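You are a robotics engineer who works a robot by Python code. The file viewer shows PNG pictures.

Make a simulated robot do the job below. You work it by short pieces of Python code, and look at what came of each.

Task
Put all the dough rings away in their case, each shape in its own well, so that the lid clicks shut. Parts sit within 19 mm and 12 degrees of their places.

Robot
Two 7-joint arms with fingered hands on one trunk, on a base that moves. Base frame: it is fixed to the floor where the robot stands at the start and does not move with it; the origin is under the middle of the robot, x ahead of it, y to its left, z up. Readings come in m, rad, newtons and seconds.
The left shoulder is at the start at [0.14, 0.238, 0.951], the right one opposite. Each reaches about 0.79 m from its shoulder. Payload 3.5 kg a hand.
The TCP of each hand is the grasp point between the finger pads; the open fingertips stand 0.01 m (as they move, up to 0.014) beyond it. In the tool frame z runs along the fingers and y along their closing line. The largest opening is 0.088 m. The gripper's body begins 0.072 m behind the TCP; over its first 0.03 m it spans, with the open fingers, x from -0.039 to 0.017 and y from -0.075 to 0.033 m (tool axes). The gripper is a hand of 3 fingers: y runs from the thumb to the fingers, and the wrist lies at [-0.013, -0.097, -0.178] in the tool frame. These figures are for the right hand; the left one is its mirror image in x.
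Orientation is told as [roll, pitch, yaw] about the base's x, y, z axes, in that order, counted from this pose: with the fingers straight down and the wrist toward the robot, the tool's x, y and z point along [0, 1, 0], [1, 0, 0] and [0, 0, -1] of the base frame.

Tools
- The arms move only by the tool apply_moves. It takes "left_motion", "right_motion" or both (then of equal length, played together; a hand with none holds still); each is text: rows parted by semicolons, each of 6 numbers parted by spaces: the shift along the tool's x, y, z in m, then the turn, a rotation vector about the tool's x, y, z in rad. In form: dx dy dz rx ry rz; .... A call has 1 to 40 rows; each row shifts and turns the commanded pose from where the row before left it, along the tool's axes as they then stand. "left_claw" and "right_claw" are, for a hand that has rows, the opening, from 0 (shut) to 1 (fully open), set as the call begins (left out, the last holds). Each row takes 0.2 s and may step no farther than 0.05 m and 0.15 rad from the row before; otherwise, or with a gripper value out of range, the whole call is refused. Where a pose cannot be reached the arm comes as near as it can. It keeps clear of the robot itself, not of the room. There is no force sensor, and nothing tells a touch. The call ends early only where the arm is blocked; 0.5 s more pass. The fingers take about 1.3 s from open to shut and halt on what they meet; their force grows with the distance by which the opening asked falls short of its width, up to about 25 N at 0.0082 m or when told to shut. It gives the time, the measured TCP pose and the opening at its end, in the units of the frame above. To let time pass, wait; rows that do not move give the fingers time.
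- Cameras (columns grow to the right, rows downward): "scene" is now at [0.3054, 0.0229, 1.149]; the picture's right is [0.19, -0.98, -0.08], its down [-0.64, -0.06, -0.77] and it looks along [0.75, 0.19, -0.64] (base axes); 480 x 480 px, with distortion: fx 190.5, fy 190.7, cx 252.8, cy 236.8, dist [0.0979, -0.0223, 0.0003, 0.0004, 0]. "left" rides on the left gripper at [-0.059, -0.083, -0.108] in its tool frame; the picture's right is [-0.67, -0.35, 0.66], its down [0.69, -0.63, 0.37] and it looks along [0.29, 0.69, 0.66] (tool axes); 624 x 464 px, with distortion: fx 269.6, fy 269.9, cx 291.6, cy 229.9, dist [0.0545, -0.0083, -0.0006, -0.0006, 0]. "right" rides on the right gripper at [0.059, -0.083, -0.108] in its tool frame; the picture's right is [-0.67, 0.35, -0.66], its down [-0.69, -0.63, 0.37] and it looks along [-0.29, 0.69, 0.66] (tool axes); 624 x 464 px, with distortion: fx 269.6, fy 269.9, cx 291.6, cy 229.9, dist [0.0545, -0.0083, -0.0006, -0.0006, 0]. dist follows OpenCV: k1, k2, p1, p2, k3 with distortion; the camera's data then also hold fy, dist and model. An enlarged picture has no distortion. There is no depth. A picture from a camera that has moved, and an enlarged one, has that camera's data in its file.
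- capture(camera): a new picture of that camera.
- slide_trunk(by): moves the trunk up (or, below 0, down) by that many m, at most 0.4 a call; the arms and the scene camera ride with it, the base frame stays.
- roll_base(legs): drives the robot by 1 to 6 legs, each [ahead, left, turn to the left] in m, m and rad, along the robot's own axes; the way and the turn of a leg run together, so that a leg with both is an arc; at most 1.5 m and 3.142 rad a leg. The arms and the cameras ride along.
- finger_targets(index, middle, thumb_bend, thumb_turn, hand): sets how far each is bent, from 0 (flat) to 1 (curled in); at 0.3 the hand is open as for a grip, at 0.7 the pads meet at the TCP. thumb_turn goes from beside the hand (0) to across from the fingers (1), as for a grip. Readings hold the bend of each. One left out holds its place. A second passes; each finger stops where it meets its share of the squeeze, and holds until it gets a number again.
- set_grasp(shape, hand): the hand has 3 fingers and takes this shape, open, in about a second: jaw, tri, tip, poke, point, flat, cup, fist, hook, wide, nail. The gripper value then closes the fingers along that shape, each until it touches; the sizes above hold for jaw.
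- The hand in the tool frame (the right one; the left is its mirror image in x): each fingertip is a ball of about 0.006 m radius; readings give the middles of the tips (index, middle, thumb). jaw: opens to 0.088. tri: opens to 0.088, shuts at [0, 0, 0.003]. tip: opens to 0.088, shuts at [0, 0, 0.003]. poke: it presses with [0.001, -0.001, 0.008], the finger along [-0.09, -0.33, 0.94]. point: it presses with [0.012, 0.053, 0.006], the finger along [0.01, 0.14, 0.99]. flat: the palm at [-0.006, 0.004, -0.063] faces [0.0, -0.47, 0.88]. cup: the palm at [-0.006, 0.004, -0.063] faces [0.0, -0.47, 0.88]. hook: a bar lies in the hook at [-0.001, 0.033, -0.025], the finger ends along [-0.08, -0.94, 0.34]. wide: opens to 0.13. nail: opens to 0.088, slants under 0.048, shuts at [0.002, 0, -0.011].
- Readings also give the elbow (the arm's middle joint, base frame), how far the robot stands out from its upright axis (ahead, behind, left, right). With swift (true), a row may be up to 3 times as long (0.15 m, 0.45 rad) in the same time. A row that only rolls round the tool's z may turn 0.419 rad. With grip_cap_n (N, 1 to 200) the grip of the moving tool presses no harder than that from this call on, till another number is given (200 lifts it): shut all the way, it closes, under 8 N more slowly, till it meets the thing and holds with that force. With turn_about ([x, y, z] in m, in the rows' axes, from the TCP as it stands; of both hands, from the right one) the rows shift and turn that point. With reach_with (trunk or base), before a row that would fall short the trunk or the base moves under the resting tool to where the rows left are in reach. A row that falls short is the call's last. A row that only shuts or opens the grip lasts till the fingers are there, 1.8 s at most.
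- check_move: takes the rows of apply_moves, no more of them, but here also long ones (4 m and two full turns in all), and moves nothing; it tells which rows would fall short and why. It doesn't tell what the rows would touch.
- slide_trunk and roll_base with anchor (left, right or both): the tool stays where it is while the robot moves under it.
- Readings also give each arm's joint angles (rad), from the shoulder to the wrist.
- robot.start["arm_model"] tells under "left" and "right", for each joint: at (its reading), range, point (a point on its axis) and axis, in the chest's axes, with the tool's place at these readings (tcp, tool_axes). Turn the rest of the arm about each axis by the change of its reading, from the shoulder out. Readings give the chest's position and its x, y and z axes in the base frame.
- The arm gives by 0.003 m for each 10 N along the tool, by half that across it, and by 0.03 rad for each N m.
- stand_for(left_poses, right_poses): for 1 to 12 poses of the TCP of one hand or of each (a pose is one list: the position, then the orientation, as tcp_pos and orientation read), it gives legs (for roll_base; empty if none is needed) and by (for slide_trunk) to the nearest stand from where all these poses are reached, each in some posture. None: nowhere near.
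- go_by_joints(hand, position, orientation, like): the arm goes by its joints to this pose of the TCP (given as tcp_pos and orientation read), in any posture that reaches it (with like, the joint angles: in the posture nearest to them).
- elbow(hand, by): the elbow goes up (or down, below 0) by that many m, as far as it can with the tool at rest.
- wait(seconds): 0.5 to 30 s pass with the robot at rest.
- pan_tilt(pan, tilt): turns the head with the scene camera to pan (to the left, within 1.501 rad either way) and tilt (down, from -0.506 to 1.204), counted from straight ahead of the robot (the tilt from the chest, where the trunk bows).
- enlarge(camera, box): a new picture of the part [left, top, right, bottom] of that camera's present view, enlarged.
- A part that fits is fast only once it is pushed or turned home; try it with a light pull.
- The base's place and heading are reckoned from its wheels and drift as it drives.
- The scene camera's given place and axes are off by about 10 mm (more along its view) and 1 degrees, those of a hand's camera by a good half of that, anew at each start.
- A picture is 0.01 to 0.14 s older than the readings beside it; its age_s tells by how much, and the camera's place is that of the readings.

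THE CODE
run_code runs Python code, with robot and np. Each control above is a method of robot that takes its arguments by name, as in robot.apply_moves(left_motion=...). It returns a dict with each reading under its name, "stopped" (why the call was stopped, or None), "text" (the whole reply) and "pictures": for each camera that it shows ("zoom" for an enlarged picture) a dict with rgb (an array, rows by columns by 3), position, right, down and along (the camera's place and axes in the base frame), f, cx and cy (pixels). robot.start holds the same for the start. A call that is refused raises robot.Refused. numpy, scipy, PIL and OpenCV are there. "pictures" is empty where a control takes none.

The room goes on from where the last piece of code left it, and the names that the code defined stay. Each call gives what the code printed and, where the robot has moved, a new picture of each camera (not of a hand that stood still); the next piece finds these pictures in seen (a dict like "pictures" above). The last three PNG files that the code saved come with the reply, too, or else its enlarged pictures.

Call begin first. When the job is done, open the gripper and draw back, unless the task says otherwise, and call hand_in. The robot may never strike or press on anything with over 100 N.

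Request:
begin()

```text
The code runs in /workdir/runs/start0.
time: 0.0
left_tcp_pos: [0.3917, 0.279, 1.1431]
left_orientation: [-0.001, -0.001, 0.002]
left_width: 0.0879
left_shape: jaw
left_bend: [0.3, 0.3, 0.3, 0.97]
left_fingertips: [[-0.0056, 0.0495, 0.0028], [0.0086, 0.0503, 0.0031], [0.0006, -0.0506, 0.0012]]
left_joint angles: [0.846, 2.302, 0.518, 1.826, 2.857, -2.019, 1.398]
left_elbow: [0.133, 0.4588, 1.1552]
right_tcp_pos: [0.4021, -0.0425, 1.1027]
right_orientation: [0.0, 0.001, 0.0]
right_width: 0.0876
right_shape: jaw
right_bend: [0.3, 0.3, 0.3, 0.97]
right_fingertips: [[0.005, 0.0487, 0.0026], [-0.0091, 0.0498, 0.0036], [0.0001, -0.0498, 0.001]]
right_joint angles: [2.833, 1.038, -1.285, 1.941, -1.997, 2.19, -2.368]
right_elbow: [0.3137, -0.3349, 1.2112]
trunk travel left (down, up): [-0.064, 0.39]
robot x, y, heading: [-0.0018, -0.0014, 0.001]
stands out: [0.467, 0.246, 0.539, 0.395]
chest position: [0.0904, 0.0003, 0.9646]
chest axes: [[0.9203, -0.0003, -0.3913], [0.0, 1.0, -0.0008], [0.3913, 0.0008, 0.9203]]
head pan, tilt: [0.206, 0.298]
at 0 s; pictures: scene, right, left
```

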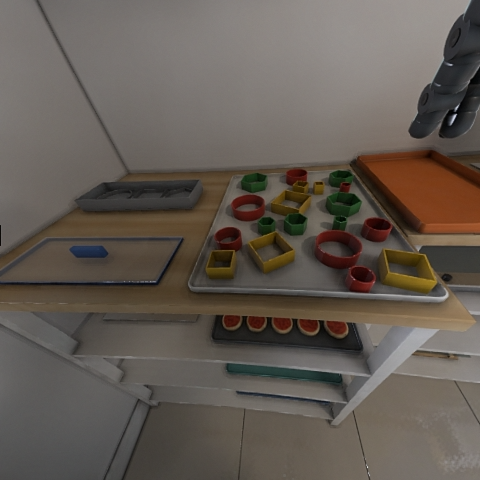

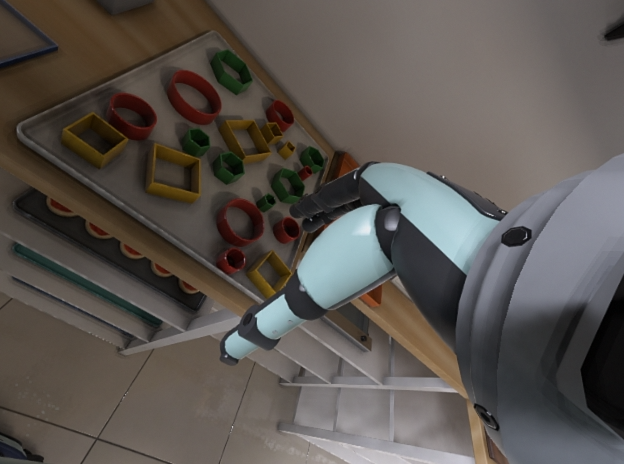

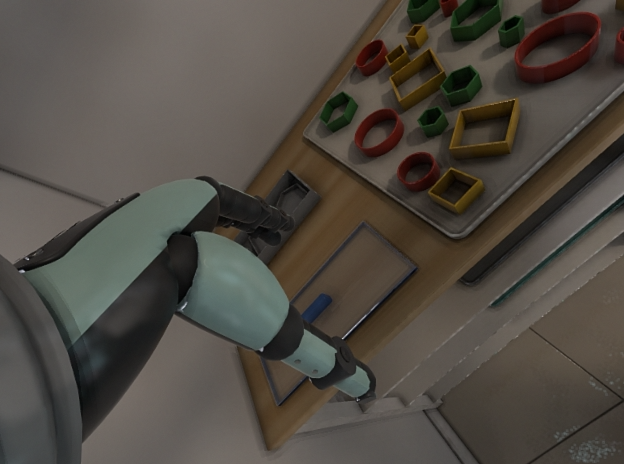

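```python
print(robot.start.keys())
for k,v in robot.start['pictures'].items():
    print(k,{a:(b if a!='rgb' else b.shape) for a,b in v.items()})
print(robot.start['arm_model'])
r=robot.enlarge(camera='scene',box=[180,150,460,310])
r=robot.enlarge(camera='scene',box=[60,150,220,240])
r=robot.enlarge(camera='scene',box=[0,200,200,310])
print({a:(b if a!='rgb' else b.shape) for a,b in r['pictures']['zoom'].items()})
```

```text
dict_keys(['stopped', 'text', 'time', 'left_tcp_pos', 'left_orientation', 'left_width', 'left_shape', 'left_bend', 'left_fingertips', 'left_joint angles', 'left_elbow', 'right_tcp_pos', 'right_orientation', 'right_width', 'right_shape', 'right_bend', 'right_fingertips', 'right_joint angles', 'right_elbow', 'trunk travel left (down, up)', 'robot x, y, heading', 'stands out', 'chest position', 'chest axes', 'head pan, tilt', 'pictures', 'arm_model'])
scene {'position': array([0.3054, 0.0229, 1.149 ]), 'right': array([ 0.1878, -0.979 , -0.0791]), 'down': array([-0.6392, -0.0607, -0.7666]), 'along': array([ 0.7457,  0.1945, -0.6372]), 'f': 190.5, 'cx': 252.8, 'cy': 236.8, 'fy': 190.7, 'dist': array([ 0.0979, -0.0223,  0.0003,  0.0004,  0.    ]), 'model': 'radial', 'age_s': 0.131, 'rgb': (480, 480, 3)}
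right {'position': array([0.3205, 0.0159, 1.2103]), 'right': array([ 0.351 , -0.6694,  0.6547]), 'down': array([-0.6285, -0.6867, -0.3651]), 'along': array([ 0.6941, -0.2833, -0.6619]), 'f': 269.6, 'cx': 291.6, 'cy': 229.9, 'fy': 269.9, 'dist': array([ 0.0545, -0.0083, -0.0006, -0.0006,  0.    ]), 'model': 'radial', 'age_s': 0.114, 'rgb': (464, 624, 3)}
left {'position': array([0.3091, 0.2214, 1.2525]), 'right': array([-0.3478, -0.6716, -0.6543]), 'down': array([-0.6312,  0.6837, -0.3662]), 'along': array([ 0.6933,  0.2856, -0.6616]), 'f': 269.6, 'cx': 291.6, 'cy': 229.9, 'fy': 269.9, 'dist': array([ 0.0545, -0.0083, -0.0006, -0.0006,  0.    ]), 'model': 'radial', 'age_s': 0.109, 'rgb': (464, 624, 3)}
{'left': {'at': [0.84666, 2.30174, 0.51924, 1.82527, 2.85623, -2.019, 1.39766], 'range': [[-1.15192, 2.96706], [-0.40143, 2.56563], [-2.56563, 2.56563], [0.03491, 2.51327], [-2.86234, 2.86234], [-2.86234, 2.86234], [-3.00197, 3.00197]], 'point': [[0.036, 0.1722, 0.0003], [0.0509, 0.2376, 0.0068], [0.0224, 0.3086, 0.0549], [-0.0373, 0.4604, 0.1915], [-0.0163, 0.4184, 0.2752], [0.0432, 0.2898, 0.4082], [0.091, 0.2899, 0.3809]], 'axis': [[0.0014, -0.9551, -0.2962], [0.6599, -0.2217, 0.7179], [0.3151, -0.7857, -0.5323], [0.9196, 0.3914, -0.0333], [-0.3063, 0.6614, -0.6846], [-0.8574, -0.1503, -0.4922], [-0.8681, -0.0012, 0.4964]], 'slides': [False, False, False, False, False, False, False], 'tcp': [0.2024, 0.2773, 0.2831], 'tool_axes': [[-0.0013, 1.0, 0.0001], [0.9189, 0.0012, 0.3945], [0.3945, 0.0006, -0.9189]]}, 'right': {'at': [2.83215, 1.03917, -1.28543, 1.93993, -1.99753, 2.18986, -2.36771], 'range': [[-1.15192, 2.96706], [-0.40143, 2.56563], [-2.56563, 2.56563], [0.03491, 2.51327], [-2.86234, 2.86234], [-2.86234, 2.86234], [-3.00197, 3.00197]], 'point': [[0.0361, -0.1738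, 0.0], [0.0421, -0.2297, 0.0371], [0.0621, -0.2691, 0.1159], [0.1068, -0.3355, 0.313], [0.0984, -0.2482, 0.3519], [0.0695, -0.0573, 0.3743], [0.1172, -0.0572, 0.3469]], 'axis': [[-0.0008, -0.9556, 0.2948], [0.9536, -0.0895, -0.2874], [0.2219, -0.4361, 0.8721], [-0.9723, -0.1662, 0.1643], [-0.1485, 0.9822, 0.1152], [0.1319, 0.6199, -0.7735], [0.8673, 0.0012, -0.4977]], 'slides': [False, False, False, False, False, False, False], 'tcp': [0.2285, -0.0443, 0.2489], 'tool_axes': [[-0.001, 1.0, 0.0006], [0.9195, 0.0007, 0.3932], [0.3932, 0.001, -0.9195]]}}
{'position': array([0.3054, 0.0229, 1.149 ]), 'right': array([ 0.1878, -0.979 , -0.0791]), 'down': array([-0.6392, -0.0607, -0.7666]), 'along': array([ 0.7457,  0.1945, -0.6372]), 'f': 510.4, 'cx': 618.5, 'cy': 192.7, 'age_s': 0.131, 'rgb': (480, 480, 3)}
at 0 s; pictures: 002_zoom.png, 003_zoom.png, 004_zoom.png
```

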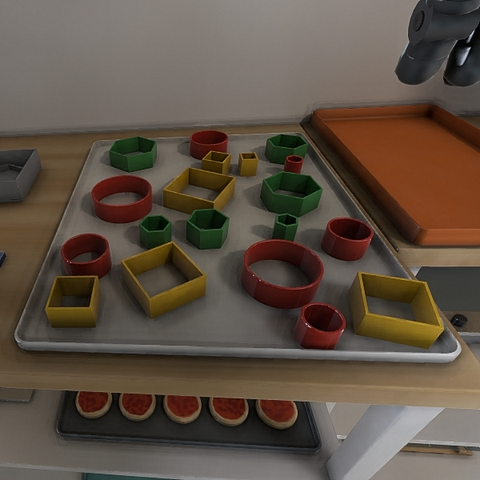

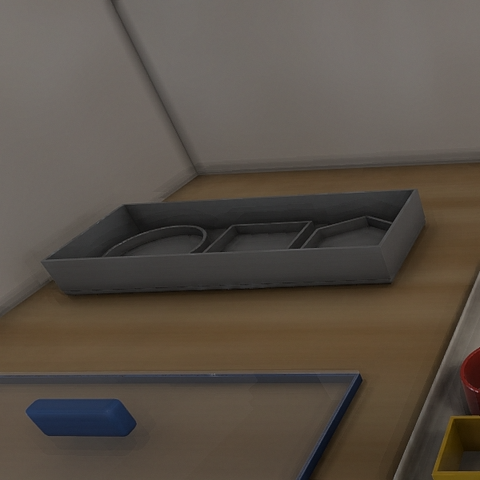

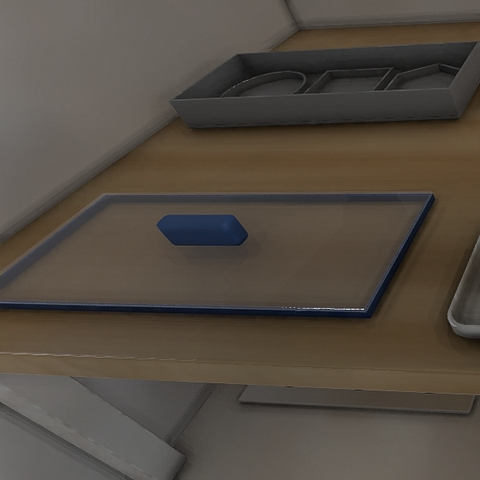

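```python
import cv2, numpy as np
from scipy.spatial.transform import Rotation as Rot
from PIL import Image
np.set_printoptions(precision=4,suppress=True,linewidth=150)
def camR(c): return np.array([c['right'],c['down'],c['along']]).T
def camK(c): return np.array([[c['f'],0,c['cx']],[0,c.get('fy',c['f']),c['cy']],[0,0,1.]])
def camD(c): return np.array(c.get('dist',np.zeros(5)),float)
def rays(c,uv):
    uv=np.array(uv,float).reshape(-1,1,2)
    n=cv2.undistortPointsIter(uv,camK(c),camD(c),None,None,(cv2.TERM_CRITERIA_COUNT|cv2.TERM_CRITERIA_EPS,50,1e-9)).reshape(-1,2)
    d=np.c_[n,np.ones(len(n))]@camR(c).T
    return d/np.linalg.norm(d,axis=1,keepdims=True)
def proj(c,P):
    P=np.array(P,float).reshape(-1,3)
    Q=(P-c['position'])@camR(c)
    x=Q[:,0]/Q[:,2];y=Q[:,1]/Q[:,2];k1,k2,p1,p2,k3=camD(c)
    r2=x*x+y*y;g=1+k1*r2+k2*r2**2+k3*r2**3
    xd=x*g+2*p1*x*y+p2*(r2+2*x*x);yd=y*g+p1*(r2+2*y*y)+2*p2*x*y
    K=camK(c)
    return np.c_[K[0,0]*xd+K[0,2],K[1,1]*yd+K[1,2]]
def onz(c,uv,z):
    d=rays(c,uv);t=(z-c['position'][2])/d[:,2]
    return c['position']+d*t[:,None]
def tri(obs):
    A=np.zeros((3,3));b=np.zeros(3)
    for c,uv in obs:
        d=rays(c,uv)[0];M=np.eye(3)-np.outer(d,d);A+=M;b+=M@c['position']
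    P=np.linalg.solve(A,b)
    return P,[np.round(proj(c,P)[0]-uv,1) for c,uv in obs]
S0=robot.start['pictures']
sc,rc,lc=S0['scene'],S0['right'],S0['left']
print(tri([(sc,(189,289)),(rc,(17,130)),(lc,(458,239))]))
print(tri([(sc,(233,174)),(rc,(214,31)),(lc,(303,134))]))
print(tri([(sc,(184,237)),(rc,(58,47)),(lc,(417,266))]))
print('small yellow',tri([(sc,(319,183)),(rc,(287,147)),(lc,(418,31))]))
print('red',tri([(sc,(338,242)),(rc,(241,220)),(lc,(558,42))]))
print('case corner',tri([(sc,(201,180)),(lc,(289,171))]))
print(robot.start['text'])
```

```text
(array([0.475 , 0.1866, 0.8811]), [array([ 0.7, -0.9]), array([-8. ,  3.2]), array([-3.3, -3.2])])
(array([0.883 , 0.2261, 0.9027]), [array([-2. ,  3.6]), array([ 2.3, -1.8]), array([-0.2, -3.7])])
(array([0.4987, 0.2109, 0.9516]), [array([-14.8,  10.2]), array([-50.1,   1.6]), array([-10.8, -50. ])])
small yellow (array([ 0.7759, -0.0234,  0.9252]), [array([-5.7,  3.3]), array([4.3, 1.3]), array([ 1.9, -4.7])])
red (array([ 0.5666, -0.0419,  0.9195]), [array([-8.2,  2.4]), array([4.1, 3.6]), array([ 2.4, -7. ])])
case corner (array([0.8115, 0.3023, 0.916 ]), [array([-1.5,  2.9]), array([-1.5, -4.3])])
time: 0.0
left_tcp_pos: [0.3917, 0.279, 1.1431]
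left_orientation: [-0.001, -0.001, 0.002]
left_width: 0.0879
left_shape: jaw
left_bend: [0.3, 0.3, 0.3, 0.97]
left_fingertips: [[-0.0056, 0.0495, 0.0028], [0.0086, 0.0503, 0.0031], [0.0006, -0.0506, 0.0012]]
left_joint angles: [0.846, 2.302, 0.518, 1.826, 2.857, -2.019, 1.398]
left_elbow: [0.133, 0.4588, 1.1552]
right_tcp_pos: [0.4021, -0.0425, 1.1027]
right_orientation: [0.0, 0.001, 0.0]
right_width: 0.0876
right_shape: jaw
right_bend: [0.3, 0.3, 0.3, 0.97]
right_fingertips: [[0.005, 0.0487, 0.0026], [-0.0091, 0.0498, 0.0036], [0.0001, -0.0498, 0.001]]
right_joint angles: [2.833, 1.038, -1.285, 1.941, -1.997, 2.19, -2.368]
right_elbow: [0.3137, -0.3349, 1.2112]
trunk travel left (down, up): [-0.064, 0.39]
robot x, y, heading: [-0.0018, -0.0014, 0.001]
stands out: [0.467, 0.246, 0.539, 0.395]
chest position: [0.0904, 0.0003, 0.9646]
chest axes: [[0.9203, -0.0003, -0.3913], [0.0, 1.0, -0.0008], [0.3913, 0.0008, 0.9203]]
head pan, tilt: [0.206, 0.298]
at 0 s; pictures: none, as the robot has not moved
```

```python
import time
for n,uv in dict(wallcorner=(127,172),tabL=(0,265),tabfrontL=(0,303),tabfrontR=(476,322),trayNL=(189,289),trayNR=(447,297),trayFL=(233,174),trayFR=(352,166),lid1=(184,237),lid2=(158,284),lid3=(0,282),lid4=(46,238),caseNR=(192,210),caseNL=(82,211)).items():
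    print(n,onz(sc,uv,0.875))
for n,uv in dict(floorcorner=(152,404),floorL=(100,478),leg=(337,426)).items():
    print(n,onz(sc,uv,0.0))
P=[[0.52,-0.15,0.92,0,0,0],[0.85,-0.08,0.92,0,0,-0.4],[0.85,0.18,0.92,0,0,0],[0.52,0.15,0.92,0,0,0],[0.75,0.55,0.92,0,0,0],[0.75,0.35,0.92,0,0,0]]
print(robot.stand_for(left_poses=P))
```

```text
wallcorner [[0.9838 0.7005 0.875 ]]
tabL [[0.4891 0.6066 0.875 ]]
tabfrontL [[0.4161 0.4982 0.875 ]]
tabfrontR [[ 0.4868 -0.2101  0.875 ]]
trayNL [[0.477  0.1907 0.875 ]]
trayNR [[ 0.5207 -0.1967  0.875 ]]
trayFL [[0.9806 0.2504 0.875 ]]
trayFR [[ 1.0349 -0.1656  0.875 ]]
lid1 [[0.6101 0.2673 0.875 ]]
lid2 [[0.4804 0.2518 0.875 ]]
lid3 [[0.4528 0.5528 0.875 ]]
lid4 [[0.575  0.5998 0.875 ]]
caseNR [[0.7255 0.3004 0.875 ]]
caseNL [[0.6933 0.6214 0.875 ]]
floorcorner [[0.427  0.6125 0.    ]]
floorL [[0.209  0.6826 0.    ]]
leg [[ 0.501  -0.1965  0.    ]]
{'stopped': None, 'text': 'legs: [[0.15, 0.0, 0.0], [0.0, 0.0, -0.524]]\nby: 0.3', 'legs': [[0.15, 0.0, 0.0], [0.0, 0.0, -0.524]], 'by': 0.3, 'pictures': {}}
at 0 s; pictures: scene
```

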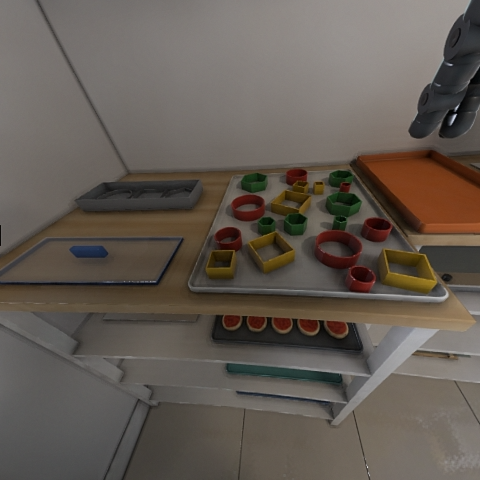

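```python
def save(img,name):
    Image.fromarray(np.ascontiguousarray(img)).save(name)
ims=[]
views0=[]
for p,t in [(0.9,0.3),(0.0,-0.5),(0.0,1.0),(-0.7,0.3)]:
    r=robot.pan_tilt(pan=p,tilt=t)
    c=r['pictures'].get('scene') or robot.capture(camera='scene')['pictures']['scene']
    ims.append(c['rgb']);views0.append(c)
    print(c['position'],c['along'])
save(np.vstack([np.hstack(ims[:2]),np.hstack(ims[2:])]),'around.png')
r=robot.pan_tilt(pan=0.2,tilt=0.4)
print(r['text'])
```

```text
[0.27   0.0854 1.164 ] [ 0.4317  0.7479 -0.5042]
[0.2966 0.0646 1.1795] [ 0.7092  0.5947 -0.3785]
[0.2533 0.0008 1.0975] [ 0.1685 -0.0013 -0.9857]
[ 0.2842 -0.0684  1.1579] [ 0.5575 -0.6141 -0.5586]
time: 7.3
left_tcp_pos: [0.3919, 0.2792, 1.1429]
left_orientation: [-0.001, 0.001, 0.002]
left_width: 0.0879
left_shape: jaw
left_bend: [0.3, 0.3, 0.3, 0.97]
left_fingertips: [[-0.0056, 0.0495, 0.0028], [0.0086, 0.0503, 0.0031], [0.0006, -0.0506, 0.0012]]
left_joint angles: [0.846, 2.3, 0.518, 1.826, 2.857, -2.019, 1.398]
left_elbow: [0.1325, 0.4595, 1.154]
right_tcp_pos: [0.4022, -0.0425, 1.1026]
right_orientation: [-0.002, 0.003, 0.0]
right_width: 0.0876
right_shape: jaw
right_bend: [0.3, 0.3, 0.3, 0.97]
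right_fingertips: [[0.005, 0.0487, 0.0026], [-0.0091, 0.0498, 0.0036], [0.0001, -0.0498, 0.001]]
right_joint angles: [2.833, 1.038, -1.286, 1.939, -1.997, 2.19, -2.368]
right_elbow: [0.3125, -0.3344, 1.2129]
trunk travel left (down, up): [-0.064, 0.39]
robot x, y, heading: [-0.0018, -0.0014, 0.001]
stands out: [0.467, 0.246, 0.539, 0.395]
chest position: [0.0904, 0.0003, 0.9646]
chest axes: [[0.9202, -0.0003, -0.3913], [0.0, 1.0, -0.0008], [0.3913, 0.0008, 0.9202]]
head pan, tilt: [0.199, 0.401]
at 7 s; pictures: scene, around.png
```

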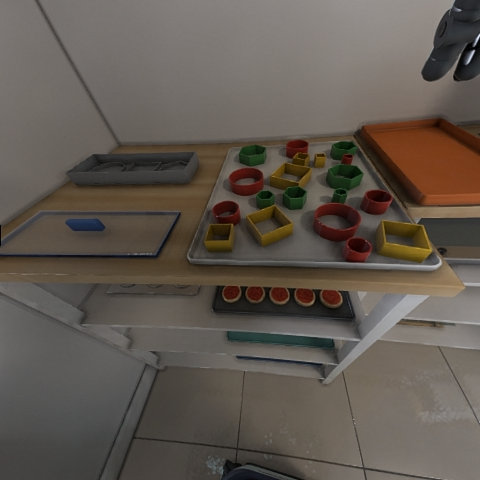

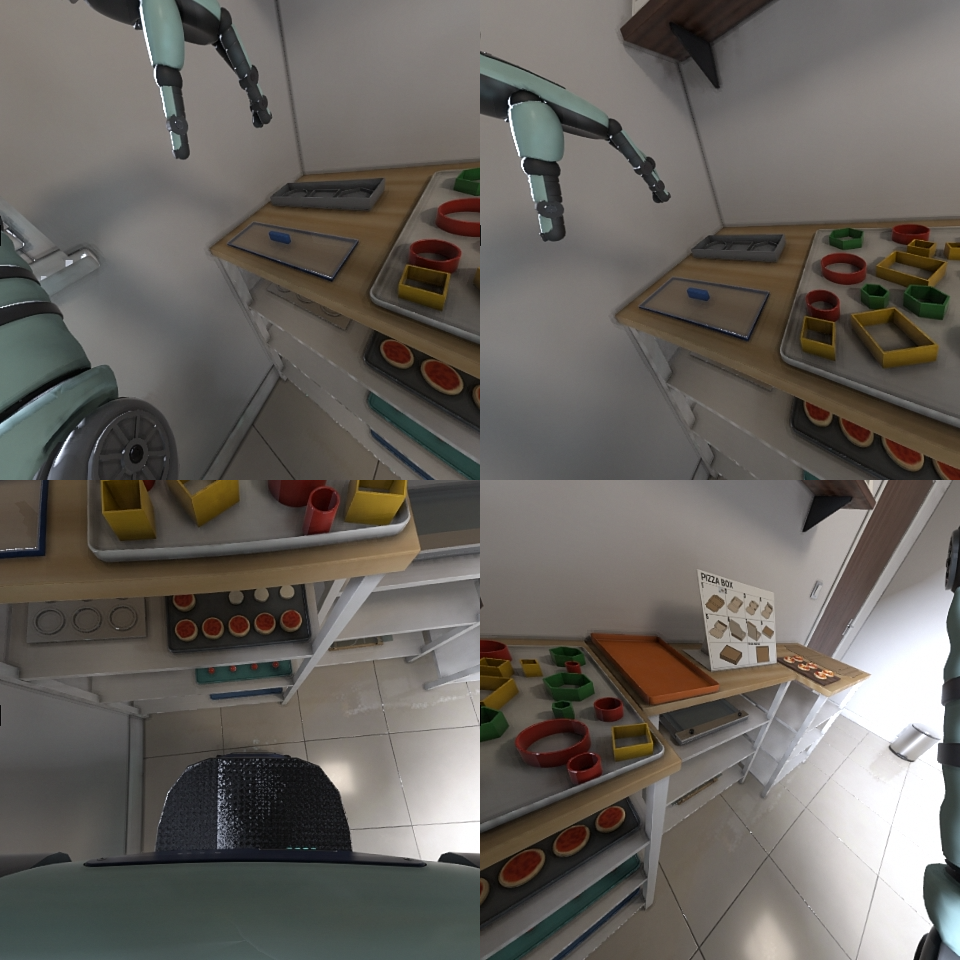

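```python
v=views0[2]
for uv in [(143,380),(143,300),(143,238),(285,224),(128,238)]: print('floor',uv,onz(v,uv,0))
for z in (0.15,0.25,0.35): print('base front',z,onz(v,[(250,273),(158,350),(350,350)],z))
for z in (0.87,0.9): print('table edge',z,onz(v,[(0,82),(240,78),(420,55)],z))
print('tabcornerL',tri([(views0[0],(209,247)),(views0[1],(616-480,316))]),onz(views0[0],(209,247),0.88),onz(views0[1],(616-480,316),0.88))
d=rays(views0[0],[(98,262),(60,262),(10,215)]);c=views0[0]['position']
print('wall thing',c+d*((0.6-c[1])/d[:,1])[:,None])
d=rays(views0[1],[(622-480,35),(680-480,62),(719-480,87)]);c=views0[1]['position']
print('shelf',c+d*((0.66-c[1])/d[:,1])[:,None],c+d*((0.93-c[0])/d[:,0])[:,None])
r=robot.slide_trunk(by=0.2)
print(r['text'])
```

```text
floor (143, 380) [[-0.2697  0.5383  0.    ]]
floor (143, 300) [[0.0991 0.5866 0.    ]]
floor (143, 238) [[0.4345 0.6226 0.    ]]
floor (285, 224) [[ 0.5173 -0.1905  0.    ]]
floor (128, 238) [[0.4347 0.7029 0.    ]]
base front 0.15 [[ 0.2366  0.0133  0.15  ]
 [-0.0881  0.4165  0.15  ]
 [-0.0886 -0.4267  0.15  ]]
base front 0.25 [[ 0.2384  0.012   0.25  ]
 [-0.0521  0.3726  0.25  ]
 [-0.0525 -0.3815  0.25  ]]
base front 0.35 [[ 0.2401  0.0107  0.35  ]
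 [-0.0161  0.3287  0.35  ]
 [-0.0164 -0.3364  0.35  ]]
table edge 0.87 [[ 0.4889  0.317   0.87  ]
 [ 0.5065  0.0174  0.87  ]
 [ 0.5323 -0.2175  0.87  ]]
table edge 0.9 [[ 0.4579  0.2753  0.9   ]
 [ 0.4731  0.0152  0.9   ]
 [ 0.4955 -0.1887  0.9   ]]
tabcornerL (array([0.3795, 0.4842, 0.9438]), [array([1.1, 0.8]), array([-1.5, -0.8])]) [[0.4116 0.6079 0.88  ]] [[0.402  0.5902 0.88  ]]
wall thing [[0.187  0.6    1.0057]
 [0.1453 0.6    1.0404]
 [0.1488 0.6    1.1427]]
shelf [[0.7689 0.66   1.5253]
 [0.9673 0.66   1.5011]
 [1.1715 0.66   1.4495]] [[0.93   0.8631 1.6433]
 [0.93   0.6269 1.4833]
 [0.93   0.4956 1.3749]]
time: 10.3
left_tcp_pos: [0.3942, 0.2786, 1.3415]
left_orientation: [0.001, -0.001, 0.002]
left_width: 0.0879
left_shape: jaw
left_bend: [0.3, 0.3, 0.3, 0.97]
left_fingertips: [[-0.0056, 0.0495, 0.0028], [0.0086, 0.0503, 0.0031], [0.0006, -0.0506, 0.0012]]
left_joint angles: [0.274, 2.522, 0.367, 1.74, 2.738, -1.44, 0.925]
left_elbow: [0.0457, 0.4109, 1.4335]
right_tcp_pos: [0.4063, -0.0419, 1.3004]
right_orientation: [0.002, 0.008, 0.001]
right_width: 0.0877
right_shape: jaw
right_bend: [0.3, 0.3, 0.3, 0.97]
right_fingertips: [[0.005, 0.0487, 0.0026], [-0.0091, 0.0498, 0.0036], [0.0001, -0.0498, 0.001]]
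right_joint angles: [2.463, 0.983, -1.468, 1.831, -1.918, 1.836, -2.344]
right_elbow: [0.2337, -0.3328, 1.4396]
trunk travel left (down, up): [-0.264, 0.19]
robot x, y, heading: [-0.0018, -0.0014, 0.001]
stands out: [0.469, 0.23, 0.484, 0.389]
chest position: [0.0039, 0.0009, 1.1876]
chest axes: [[0.9948, -0.0001, -0.1019], [0.0, 1.0, -0.0007], [0.1019, 0.0007, 0.9948]]
head pan, tilt: [0.199, 0.401]
at 10 s; pictures: scene, right, left
```

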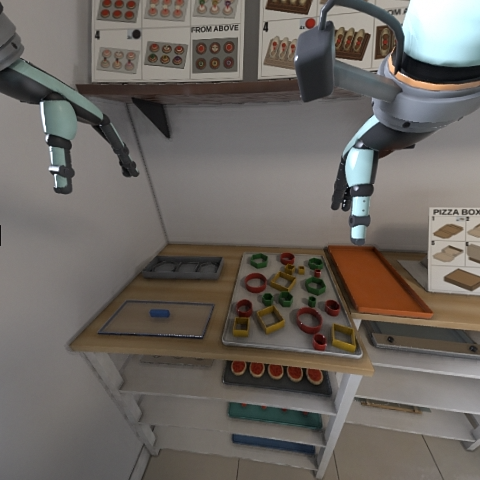

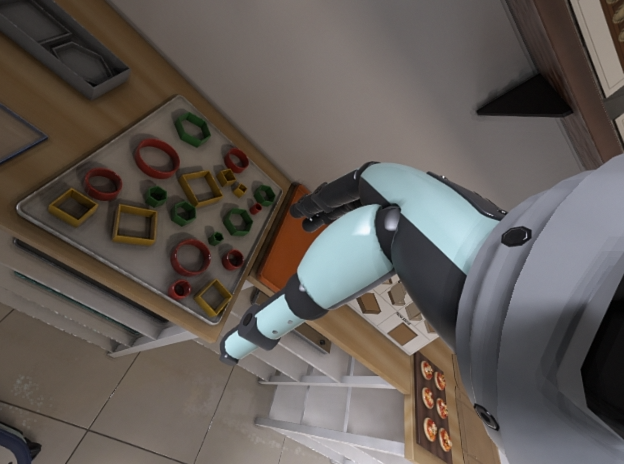

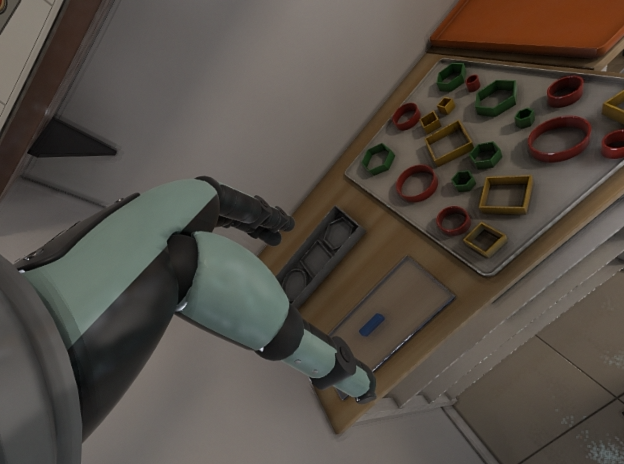

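```python
R0=np.array([[0,1,0],[1,0,0],[0,0,-1.]]).T
def ori2R(o): return Rot.from_euler('xyz',o).as_matrix()@R0
def R2ori(R): return Rot.from_matrix(R@R0.T).as_euler('xyz')
AM=robot.start['arm_model']
def fk_chest(hand,q):
    m=AM[hand];R=np.eye(3);t=np.zeros(3);pts=[];axs=[]
    for i in range(7):
        a=np.array(m['axis'][i]);a/=np.linalg.norm(a);p=np.array(m['point'][i])
        pts.append(R@p+t);axs.append(R@a)
        Ri=Rot.from_rotvec(a*(q[i]-m['at'][i])).as_matrix()
        t=t+R@(p-Ri@p);R=R@Ri
    return R@np.array(m['tcp'])+t,R@np.array(m['tool_axes']).T,np.array(pts),np.array(axs)
def fk(hand,q,cp,cA):
    p,R,pts,axs=fk_chest(hand,q);C=np.array(cA).T
    return C@p+cp,C@R,pts@C.T+cp,axs@C.T
for rr in (robot.start,r):
  for h in ('left','right'):
    p,R,pts,axs=fk(h,rr[h+'_joint angles'],np.array(rr['chest position']),rr['chest axes'])
    print(h,p-rr[h+'_tcp_pos'],R2ori(R),pts[3]-rr[h+'_elbow'],'sh',pts[1],'wrist',pts[5])
sc1,rc1,lc1=[seen[k] for k in('scene','right','left')]
print(tri([(sc,(189,289)),(rc,(17,130)),(lc,(458,239)),(sc1,(222,345)),(rc1,(16,207)),(lc1,(487,277))]))
print('L only',tri([(lc,(458,239)),(lc1,(487,277))]),'R only',tri([(rc,(17,130)),(rc1,(16,207))]))
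print(robot.enlarge(camera='scene',box=[130,240,240,300])['text'])
robot.enlarge(camera='scene',box=[215,240,375,370]);
robot.enlarge(camera='left',box=[260,190,380,320]);
```

```text
left [-0.0042 -0.0012  0.002 ] [-0.     -0.0011  0.0018] [-0.0019  0.002  -0.0001] sh [0.1399 0.2379 0.9507] wrist [0.2904 0.2903 1.3228]
right [-0.0046 -0.001   0.0014] [-0.0016 -0.0025  0.0028] [-0.0026  0.0003  0.0002] sh [ 0.1436 -0.2294  0.9825] wrist [ 0.3002 -0.0563  1.2817]
left [-0.0041  0.0002  0.0043] [ 0.0018 -0.0031  0.0025] [-0.0015 -0.0043  0.0035] sh [0.0452 0.2403 1.1843] wrist [0.2926 0.2909 1.5233]
right [-0.0046 -0.0015  0.0037] [ 0.0037  0.0031 -0.0002] [ 0.0003  0.0012 -0.0011] sh [ 0.0556 -0.2298  1.2164] wrist [ 0.3054 -0.0568  1.4822]
(array([0.4771, 0.1883, 0.8774]), [array([ 1. , -0.8]), array([-7.2,  3.2]), array([-4.9, -2.5]), array([ 0.3, -3.4]), array([-3.8,  7.5]), array([-2.2,  0.1])])
L only (array([0.4846, 0.1838, 0.8453]), [array([ 0., -0.]), array([-0., -0.])]) R only (array([0.4968, 0.203 , 0.8512]), [array([-0.9, -0.2]), array([0.7, 0. ])])
4.53 times; it has an f, cx and cy of its own
at 10 s; pictures: 019_zoom.png, 020_zoom.png, 021_zoom.png
```

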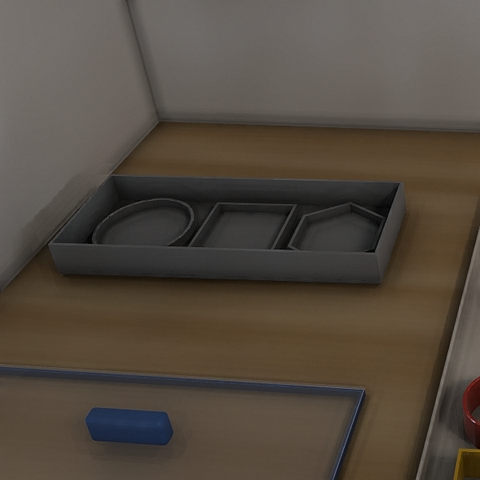

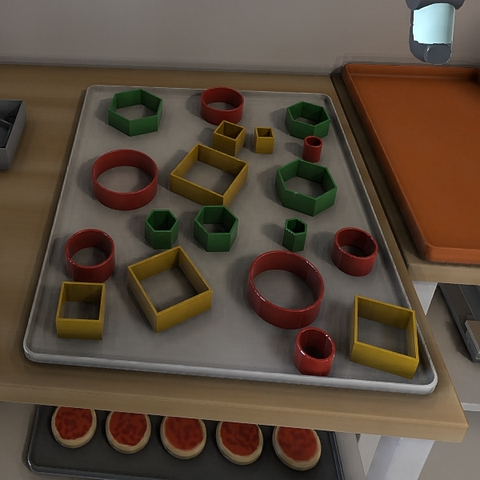

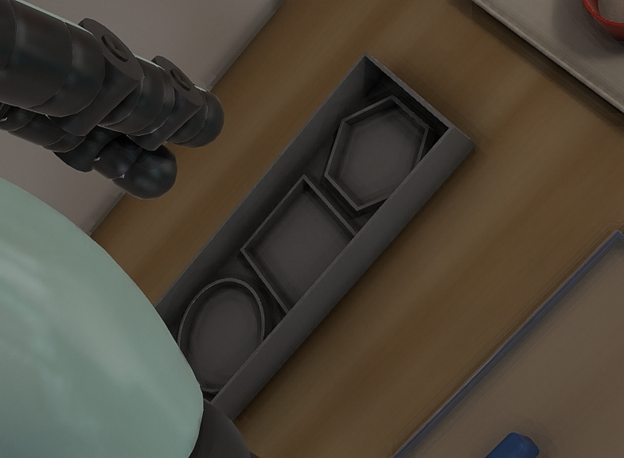

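```python
def head(p,t):
    for i in range(4):
        r=robot.pan_tilt(pan=p,tilt=t)
        if np.abs(np.array(r['head pan, tilt'])-[p,t]).max()<0.03: break
    robot.wait(seconds=0.5)
    return robot.capture(camera='scene')['pictures']['scene']
va=head(1.3,0.7)
vb=head(1.3,0.0)
save(np.hstack([va['rgb'],vb['rgb']]),'left.png')
print(va['position'],va['along'])
vc=head(0.2,0.7)
print(vc['position'],vc['along'])
```

```text
[0.0691 0.094  1.3922] [ 0.1395  0.7371 -0.6613]
[0.1373 0.0202 1.3851] [ 0.6796  0.1519 -0.7177]
at 17 s; pictures: scene, left.png
```

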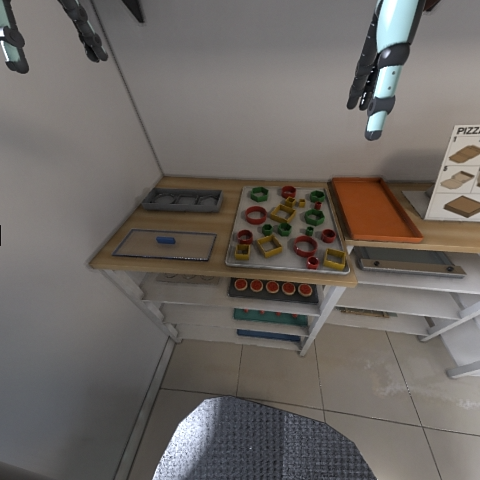

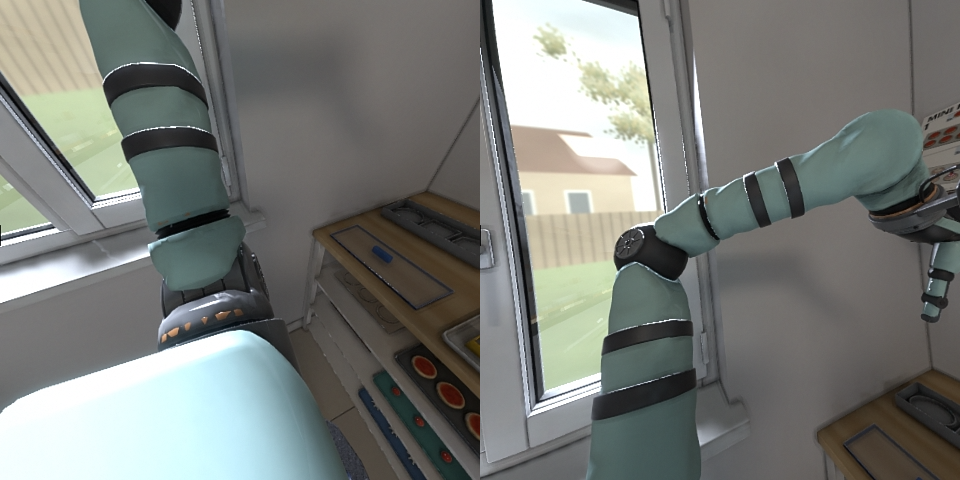

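```python
for n,uv in dict(FL=(260,191),FM=(289,190),FR=(317,195),NR=(336,256),NL=(243,249),hexw=(208,199),roundw=(160,198),lidh=(166,240),corner=(163,177),tabFL=(87,264),tabFR=(357,279)).items():
    print(n,onz(vc,uv,0.875 if n[:3] not in('cor','tab') else 0.855))
from scipy.optimize import least_squares
def chest_at(h):
    # rough interpolation
    hs=[0,0.2,0.3,0.39];x=np.interp(h,hs,[0.0904,0.0039,-0.02,-0.02]);z=np.interp(h,hs,[0.9646,1.1876,1.29,1.38]);p=np.interp(h,hs,[0.402,0.102,0,0])
    return np.array([x,0,z]),Rot.from_euler('y',p).as_matrix()
def reach(stand,T):
    bx,by,hd,h=stand;cp,C=chest_at(h);Rz=Rot.from_euler('z',hd).as_matrix()
    sh=np.array([bx,by,0])+Rz@(cp+C@np.array([0.045,0.24,0.0]))
    out=[]
    for p,yaw in T:
        w=np.array(p)+ori2R([0,0,yaw])@np.array([0.013,-0.097,-0.178]);out.append(np.linalg.norm(w-sh))
    return sh,np.round(out,2)
T=[((0.9,-0.09,0.88),-0.4),((0.9,0.16,0.88),0),((0.55,-0.16,0.88),-0.6),((0.54,0.15,0.88),0),((0.77,0.35,0.88),0.1),((0.75,0.55,0.88),0.1),((0.53,0.42,0.88),0.1)]
for st in [(0.15,0,0,0.2),(0.17,0,0,0.1),(0.17,0,-0.5,0.2),(0.17,-0.05,-0.5,0.15),(0.17,-0.1,-0.3,0.15),(0.17,-0.1,0.1,0.15)]:
    print(st,*reach(st,T))
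```

```text
FL [[0.9279 0.155  0.875 ]]
FM [[0.9585 0.0191 0.875 ]]
FR [[ 0.9356 -0.1091  0.875 ]]
NR [[ 0.5833 -0.1601  0.875 ]]
NL [[0.5556 0.1502 0.875 ]]
hexw [[0.8207 0.3794 0.875 ]]
roundw [[0.7866 0.5963 0.875 ]]
lidh [[0.5474 0.4367 0.875 ]]
corner [[0.9965 0.7052 0.855 ]]
tabFL [[0.4178 0.6478 0.855 ]]
tabFR [[ 0.5199 -0.219   0.855 ]]
(0.15, 0, 0, 0.2) [0.1987 0.24   1.183 ] [0.69 0.62 0.45 0.29 0.5  0.57 0.32]
(0.17, 0, 0, 0.1) [0.2607 0.24   1.0649] [0.62 0.55 0.4  0.2  0.43 0.5  0.25]
(0.17, 0, -0.5, 0.2) [0.3278 0.1873 1.183 ] [0.55 0.49 0.34 0.17 0.4  0.5  0.29]
(0.17, -0.05, -0.5, 0.15) [0.3463 0.1271 1.1239] [0.5  0.46 0.27 0.12 0.4  0.53 0.32]
(0.17, -0.1, -0.3, 0.15) [0.3076 0.1086 1.1239] [0.53 0.5  0.27 0.16 0.44 0.57 0.34]
(0.17, -0.1, 0.1, 0.15) [0.2155 0.1458 1.1239] [0.63 0.59 0.36 0.24 0.51 0.6  0.36]
at 17 s; pictures: none, as the robot has not moved
```

```python
ST={'r':None}
def upd(r):
    if 'left_tcp_pos' in r: ST['r']=r
    if r.get('stopped'): print('STOPPED:',r['stopped'])
    return r
upd(robot.wait(seconds=0.5))
def pose(h='left',r=None):
    r=r or ST['r']; return np.array(r[h+'_tcp_pos'],float),ori2R(r[h+'_orientation'])
def mkrows(p0,Ra,wps,step=0.04,astep=0.12):
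    rows=[];p=p0.copy();R=Ra.copy()
    for (p1,R1) in wps:
        p1=np.array(p1,float);rv=Rot.from_matrix(R.T@R1).as_rotvec()
        n=max(1,int(np.ceil(np.linalg.norm(p1-p)/step-1e-9)),int(np.ceil(np.linalg.norm(rv)/astep-1e-9)))
        ps=p.copy();Rs=R.copy()
        for i in range(1,n+1):
            pn=ps+(p1-ps)*i/n;Rn=Rs@Rot.from_rotvec(rv*i/n).as_matrix()
            rows.append(np.r_[R.T@(pn-p),Rot.from_matrix(R.T@Rn).as_rotvec()]);p,R=pn,Rn
    return rows
def rows2s(rows): return '; '.join(' '.join('%.5f'%x for x in r) for r in rows)
def asR(o): 
    o=np.array(o,float)
    return o if o.shape==(3,3) else ori2R(o)
def path(wps,h='left',step=0.04,astep=0.12,claw=None,**kw):
    p0,Ra=pose(h);rows=mkrows(p0,Ra,[(p,asR(o)) for p,o in wps],step,astep)
    for i in range(0,len(rows),40):
        a={h+'_motion':rows2s(rows[i:i+40])}
        if claw is not None: a[h+'_claw']=claw
        r=upd(robot.apply_moves(**a,**kw))
        if r.get('stopped'): break
    return r
def move(p,o,h='left',**kw): return path([(p,o)],h,**kw)
def chk(wps,h='left'):
    p0,Ra=pose(h);rows=mkrows(p0,Ra,[(p,asR(o)) for p,o in wps],0.08,0.2)
    return robot.check_move(**{h+'_motion':rows2s(rows)})['text']
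def show(h='left'):
    r=ST['r'];print(h,'t',r['time'],'tcp',r[h+'_tcp_pos'],r[h+'_orientation'],'w',r[h+'_width'],'elbow',r[h+'_elbow'],'q',r[h+'_joint angles'],'trunk',r['trunk travel left (down, up)'])
print(chk([((0.36,0.24,1.12),(0,0,0))]))
print(chk([((0.33,-0.38,1.15),(0,0,0))],'right'))
```

```text
every row is in reach
left fingertips at the last pose, as now bent (base frame): [[0.407, 0.234, 1.12], [0.408, 0.248, 1.119], [0.308, 0.239, 1.121]]
every row is in reach
right fingertips at the last pose, as now bent (base frame): [[0.381, -0.377, 1.151], [0.382, -0.391, 1.15], [0.282, -0.382, 1.152]]
at 17 s; pictures: scene
```

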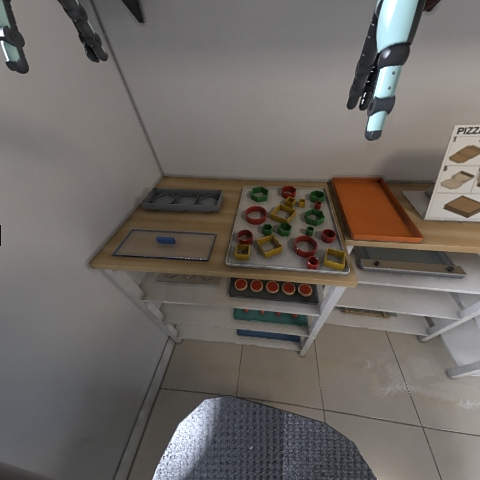

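```python
move((0.33,-0.36,1.17),(0,0,0),'right');show('right')
r=upd(robot.roll_base(legs=[[0,0,-0.42]]));print(r['robot x, y, heading'],r['stands out']);show()
p,R=pose();move(p+[0.0,0,-0.15],R);show()
vd=head(0.45,1.1)
print(ST['r']['stands out'])
```

```text
right t 20.3 tcp [0.3316, -0.3622, 1.1722] [-0.005, 0.0, 0.002] w 0.0877 elbow [0.0055, -0.525, 1.262] q [2.199, 2.208, -1.614, 2.412, -1.939, 1.571, -2.929] trunk [-0.264, 0.19]
[0.0001, -0.0021, -0.408] [0.456, 0.263, 0.483, 0.598]
left t 22.1 tcp [0.4702, 0.0984, 1.3431] [-0.001, -0.003, -0.409] w 0.0879 elbow [0.2028, 0.3554, 1.4407] q [0.269, 2.52, 0.367, 1.745, 2.733, -1.431, 0.925] trunk [-0.264, 0.19]
left t 23.4 tcp [0.4703, 0.1009, 1.1926] [-0.001, -0.003, -0.407] w 0.0879 elbow [0.254, 0.4077, 1.3747] q [0.154, 2.21, 0.384, 2.206, 2.166, -1.239, 1.262] trunk [-0.264, 0.19]
[0.455, 0.263, 0.552, 0.598]
at 25 s; pictures: scene, right, left
```

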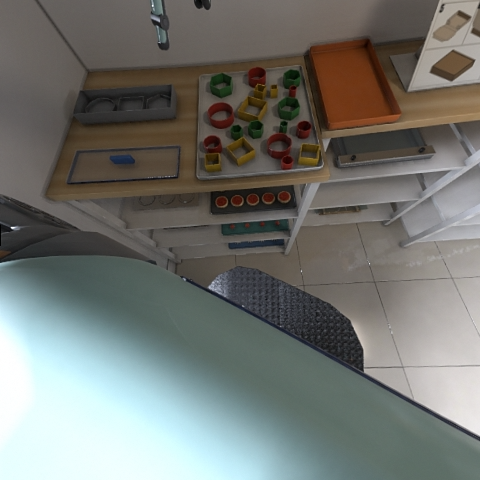

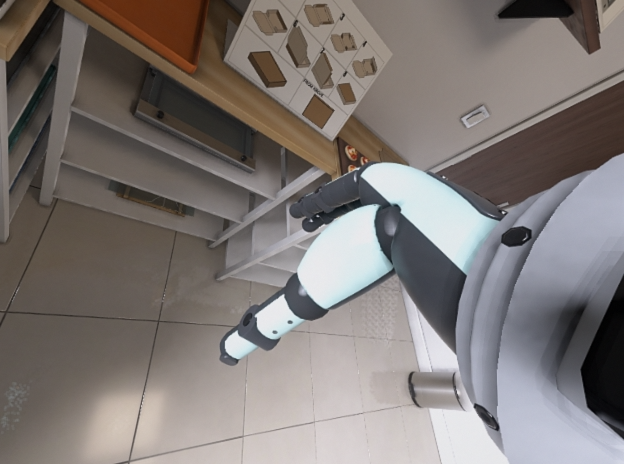

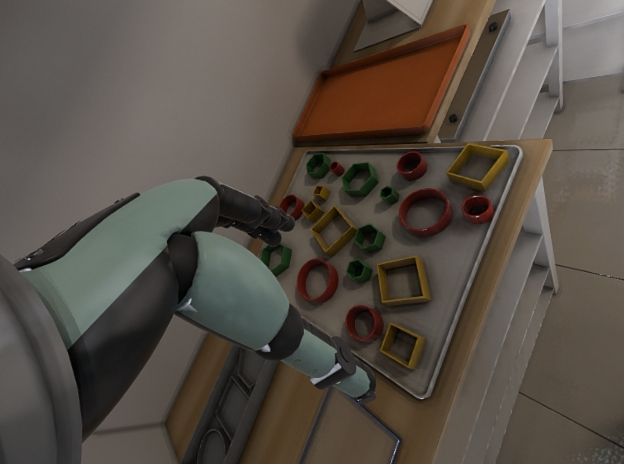

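```python
for z in (0.2,0.3,0.4,0.5,0.6): print(z,onz(vd,[(238,266),(258,268),(330,303),(362,345),(215,280)],z)[:,:2].round(3).tolist())
print('floor',onz(vd,[(178,262),(287,254)],0))
print('edge',onz(vd,[(48,194),(330,176)],0.855))
robot.enlarge(camera='scene',box=[160,190,380,400]);
```

```text
0.2 [[0.375, 0.14], [0.366, 0.016], [0.186, -0.387], [-0.001, -0.515], [0.287, 0.272]]
0.3 [[0.351, 0.126], [0.343, 0.013], [0.179, -0.355], [0.008, -0.472], [0.271, 0.248]]
0.4 [[0.328, 0.113], [0.321, 0.011], [0.172, -0.322], [0.017, -0.428], [0.255, 0.223]]
0.5 [[0.305, 0.1], [0.298, 0.008], [0.165, -0.29], [0.026, -0.385], [0.239, 0.198]]
0.6 [[0.281, 0.087], [0.276, 0.006], [0.158, -0.258], [0.035, -0.341], [0.224, 0.174]]
floor [[ 0.4412  0.6078  0.    ]
 [ 0.5212 -0.1887  0.    ]]
edge [[ 0.4338  0.6456  0.855 ]
 [ 0.5161 -0.2155  0.855 ]]
at 25 s; pictures: 043_zoom.png
```

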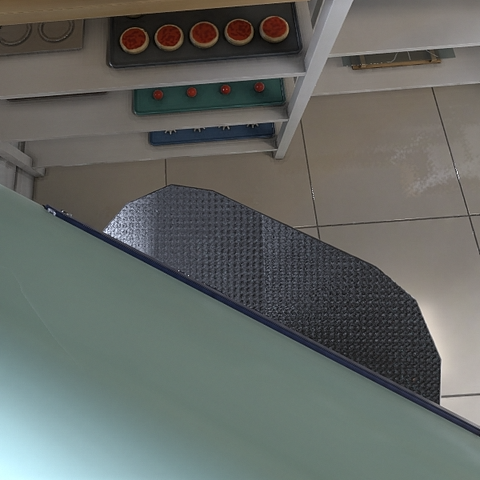

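```python
for d in (0.045,0.045,0.045):
    t0=ST['r']['time']
    r=upd(robot.roll_base(legs=[[d*np.cos(0.408),d*np.sin(0.408),0]]));print(r['robot x, y, heading'],r['time']-t0,r['stopped'])
show()
ve=robot.capture(camera='scene')['pictures']['scene']
```

```text
[0.0448, -0.0049, -0.408] 3.200000000000003 None
[0.0925, -0.0014, -0.409] 1.5 None
[0.1289, -0.0014, -0.404] 1.5 None
left t 29.6 tcp [0.6079, 0.0993, 1.1919] [-0.001, 0.002, -0.407] w 0.0879 elbow [0.3891, 0.4078, 1.3732] q [0.152, 2.21, 0.384, 2.206, 2.166, -1.237, 1.26] trunk [-0.264, 0.191]
at 30 s; pictures: scene, right, left
```

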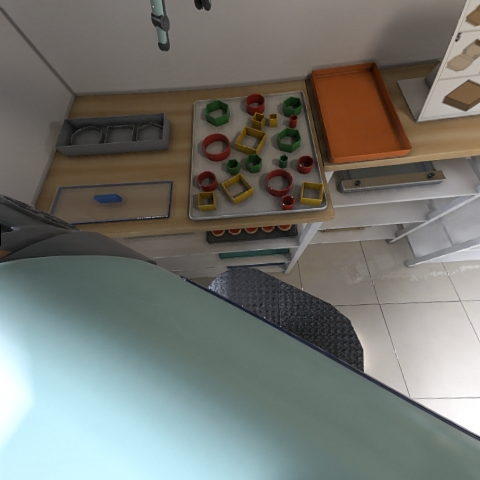

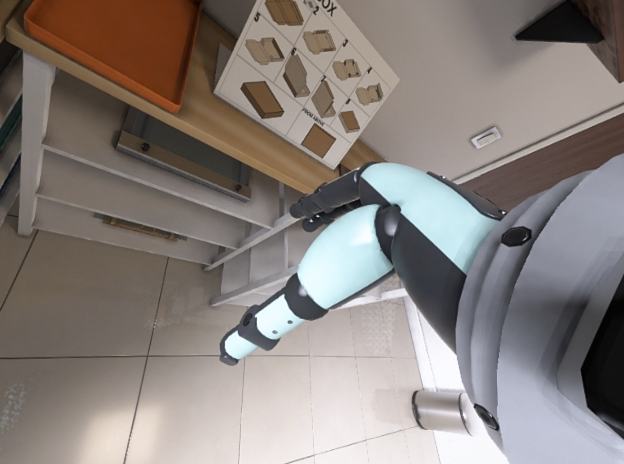

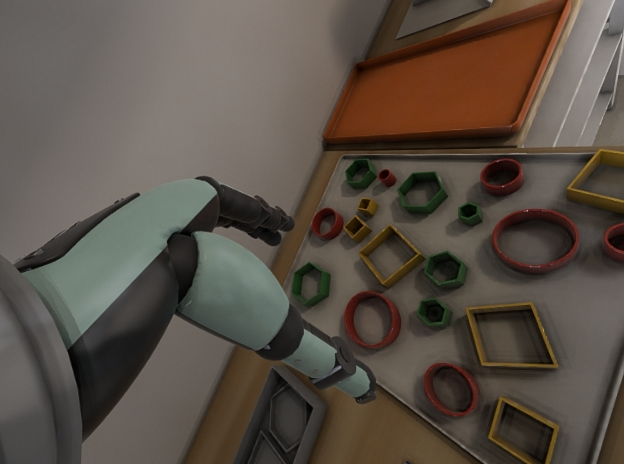

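```python
def snap(cam='left',box=None,zoom=3.0):
    base=robot.capture(camera=cam)['pictures'][cam]
    H,W=base['rgb'].shape[:2]
    if box is None: box=[0,0,W,H]
    box=[max(0,box[0]),max(0,box[1]),min(W,box[2]),min(H,box[3])]
    tw,th=W/zoom,H/zoom
    nx=max(1,int(np.ceil((box[2]-box[0]-tw)/(tw*0.88)-1e-6))+1);ny=max(1,int(np.ceil((box[3]-box[1]-th)/(th*0.88)-1e-6))+1)
    xs=np.linspace(box[0],box[2]-tw,nx) if nx>1 else [np.clip((box[0]+box[2]-tw)/2,0,W-tw)]
    ys=np.linspace(box[1],box[3]-th,ny) if ny>1 else [np.clip((box[1]+box[3]-th)/2,0,H-th)]
    tiles=[]
    for y in ys:
        for x in xs:
            tiles.append(robot.enlarge(camera=cam,box=[int(round(x)),int(round(y)),int(round(x+tw)),int(round(y+th))])['pictures']['zoom'])
    f=base['f']*zoom
    ext=np.array([[(-t['cx'])/t['f'],(-t['cy'])/t['f'],(W-1-t['cx'])/t['f'],(H-1-t['cy'])/t['f']] for t in tiles])*f
    x0,y0=np.floor(ext[:,0].min()),np.floor(ext[:,1].min());Wn=int(ext[:,2].max()-x0)+1;Hn=int(ext[:,3].max()-y0)+1
    acc=np.zeros((Hn,Wn,3),np.float32);ws=np.zeros((Hn,Wn),np.float32)
    wy=np.minimum(np.arange(H)+1,H-np.arange(H));wx=np.minimum(np.arange(W)+1,W-np.arange(W));w0=(np.minimum.outer(wy,wx).clip(0,20).astype(np.float32))**2
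    for t in tiles:
        s=f/t['f'];M=np.array([[s,0,-s*t['cx']-x0],[0,s,-s*t['cy']-y0]])
        im=cv2.warpAffine(t['rgb'].astype(np.float32),M,(Wn,Hn),flags=cv2.INTER_LINEAR,borderMode=cv2.BORDER_REPLICATE)
        w=cv2.warpAffine(w0,M,(Wn,Hn));acc+=im*w[...,None];ws+=w
    out={k:np.array(tiles[0][k]) for k in('position','right','down','along')}
    out.update(rgb=(acc/np.maximum(ws,1e-6)[...,None]).clip(0,255).astype(np.uint8),valid=ws>0.5,f=f,cx=-x0,cy=-y0,cam=cam,read=ST['r'],tilef=[t['f'] for t in tiles])
    return out
upd(robot.wait(seconds=0.5))
t0=time.time();m=snap('left',[270,100,624,464],3);print(time.time()-t0,m['rgb'].shape,m['tilef'])
save(m['rgb'],'m.png')
p,R=pose();print(R.T@(m['position']-p),R.T@camR(m))
```

```text
6.831049680709839 (1069, 1018, 3) [807.3, 814.1, 811.1, 818.5, 827.4, 823.8]
[-0.0564 -0.0837 -0.1102] [[-0.6687  0.6862  0.286 ]
 [-0.3483 -0.629   0.6949]
 [ 0.6568  0.3651  0.6597]]
at 30 s; pictures: scene, right, left, m.png
```

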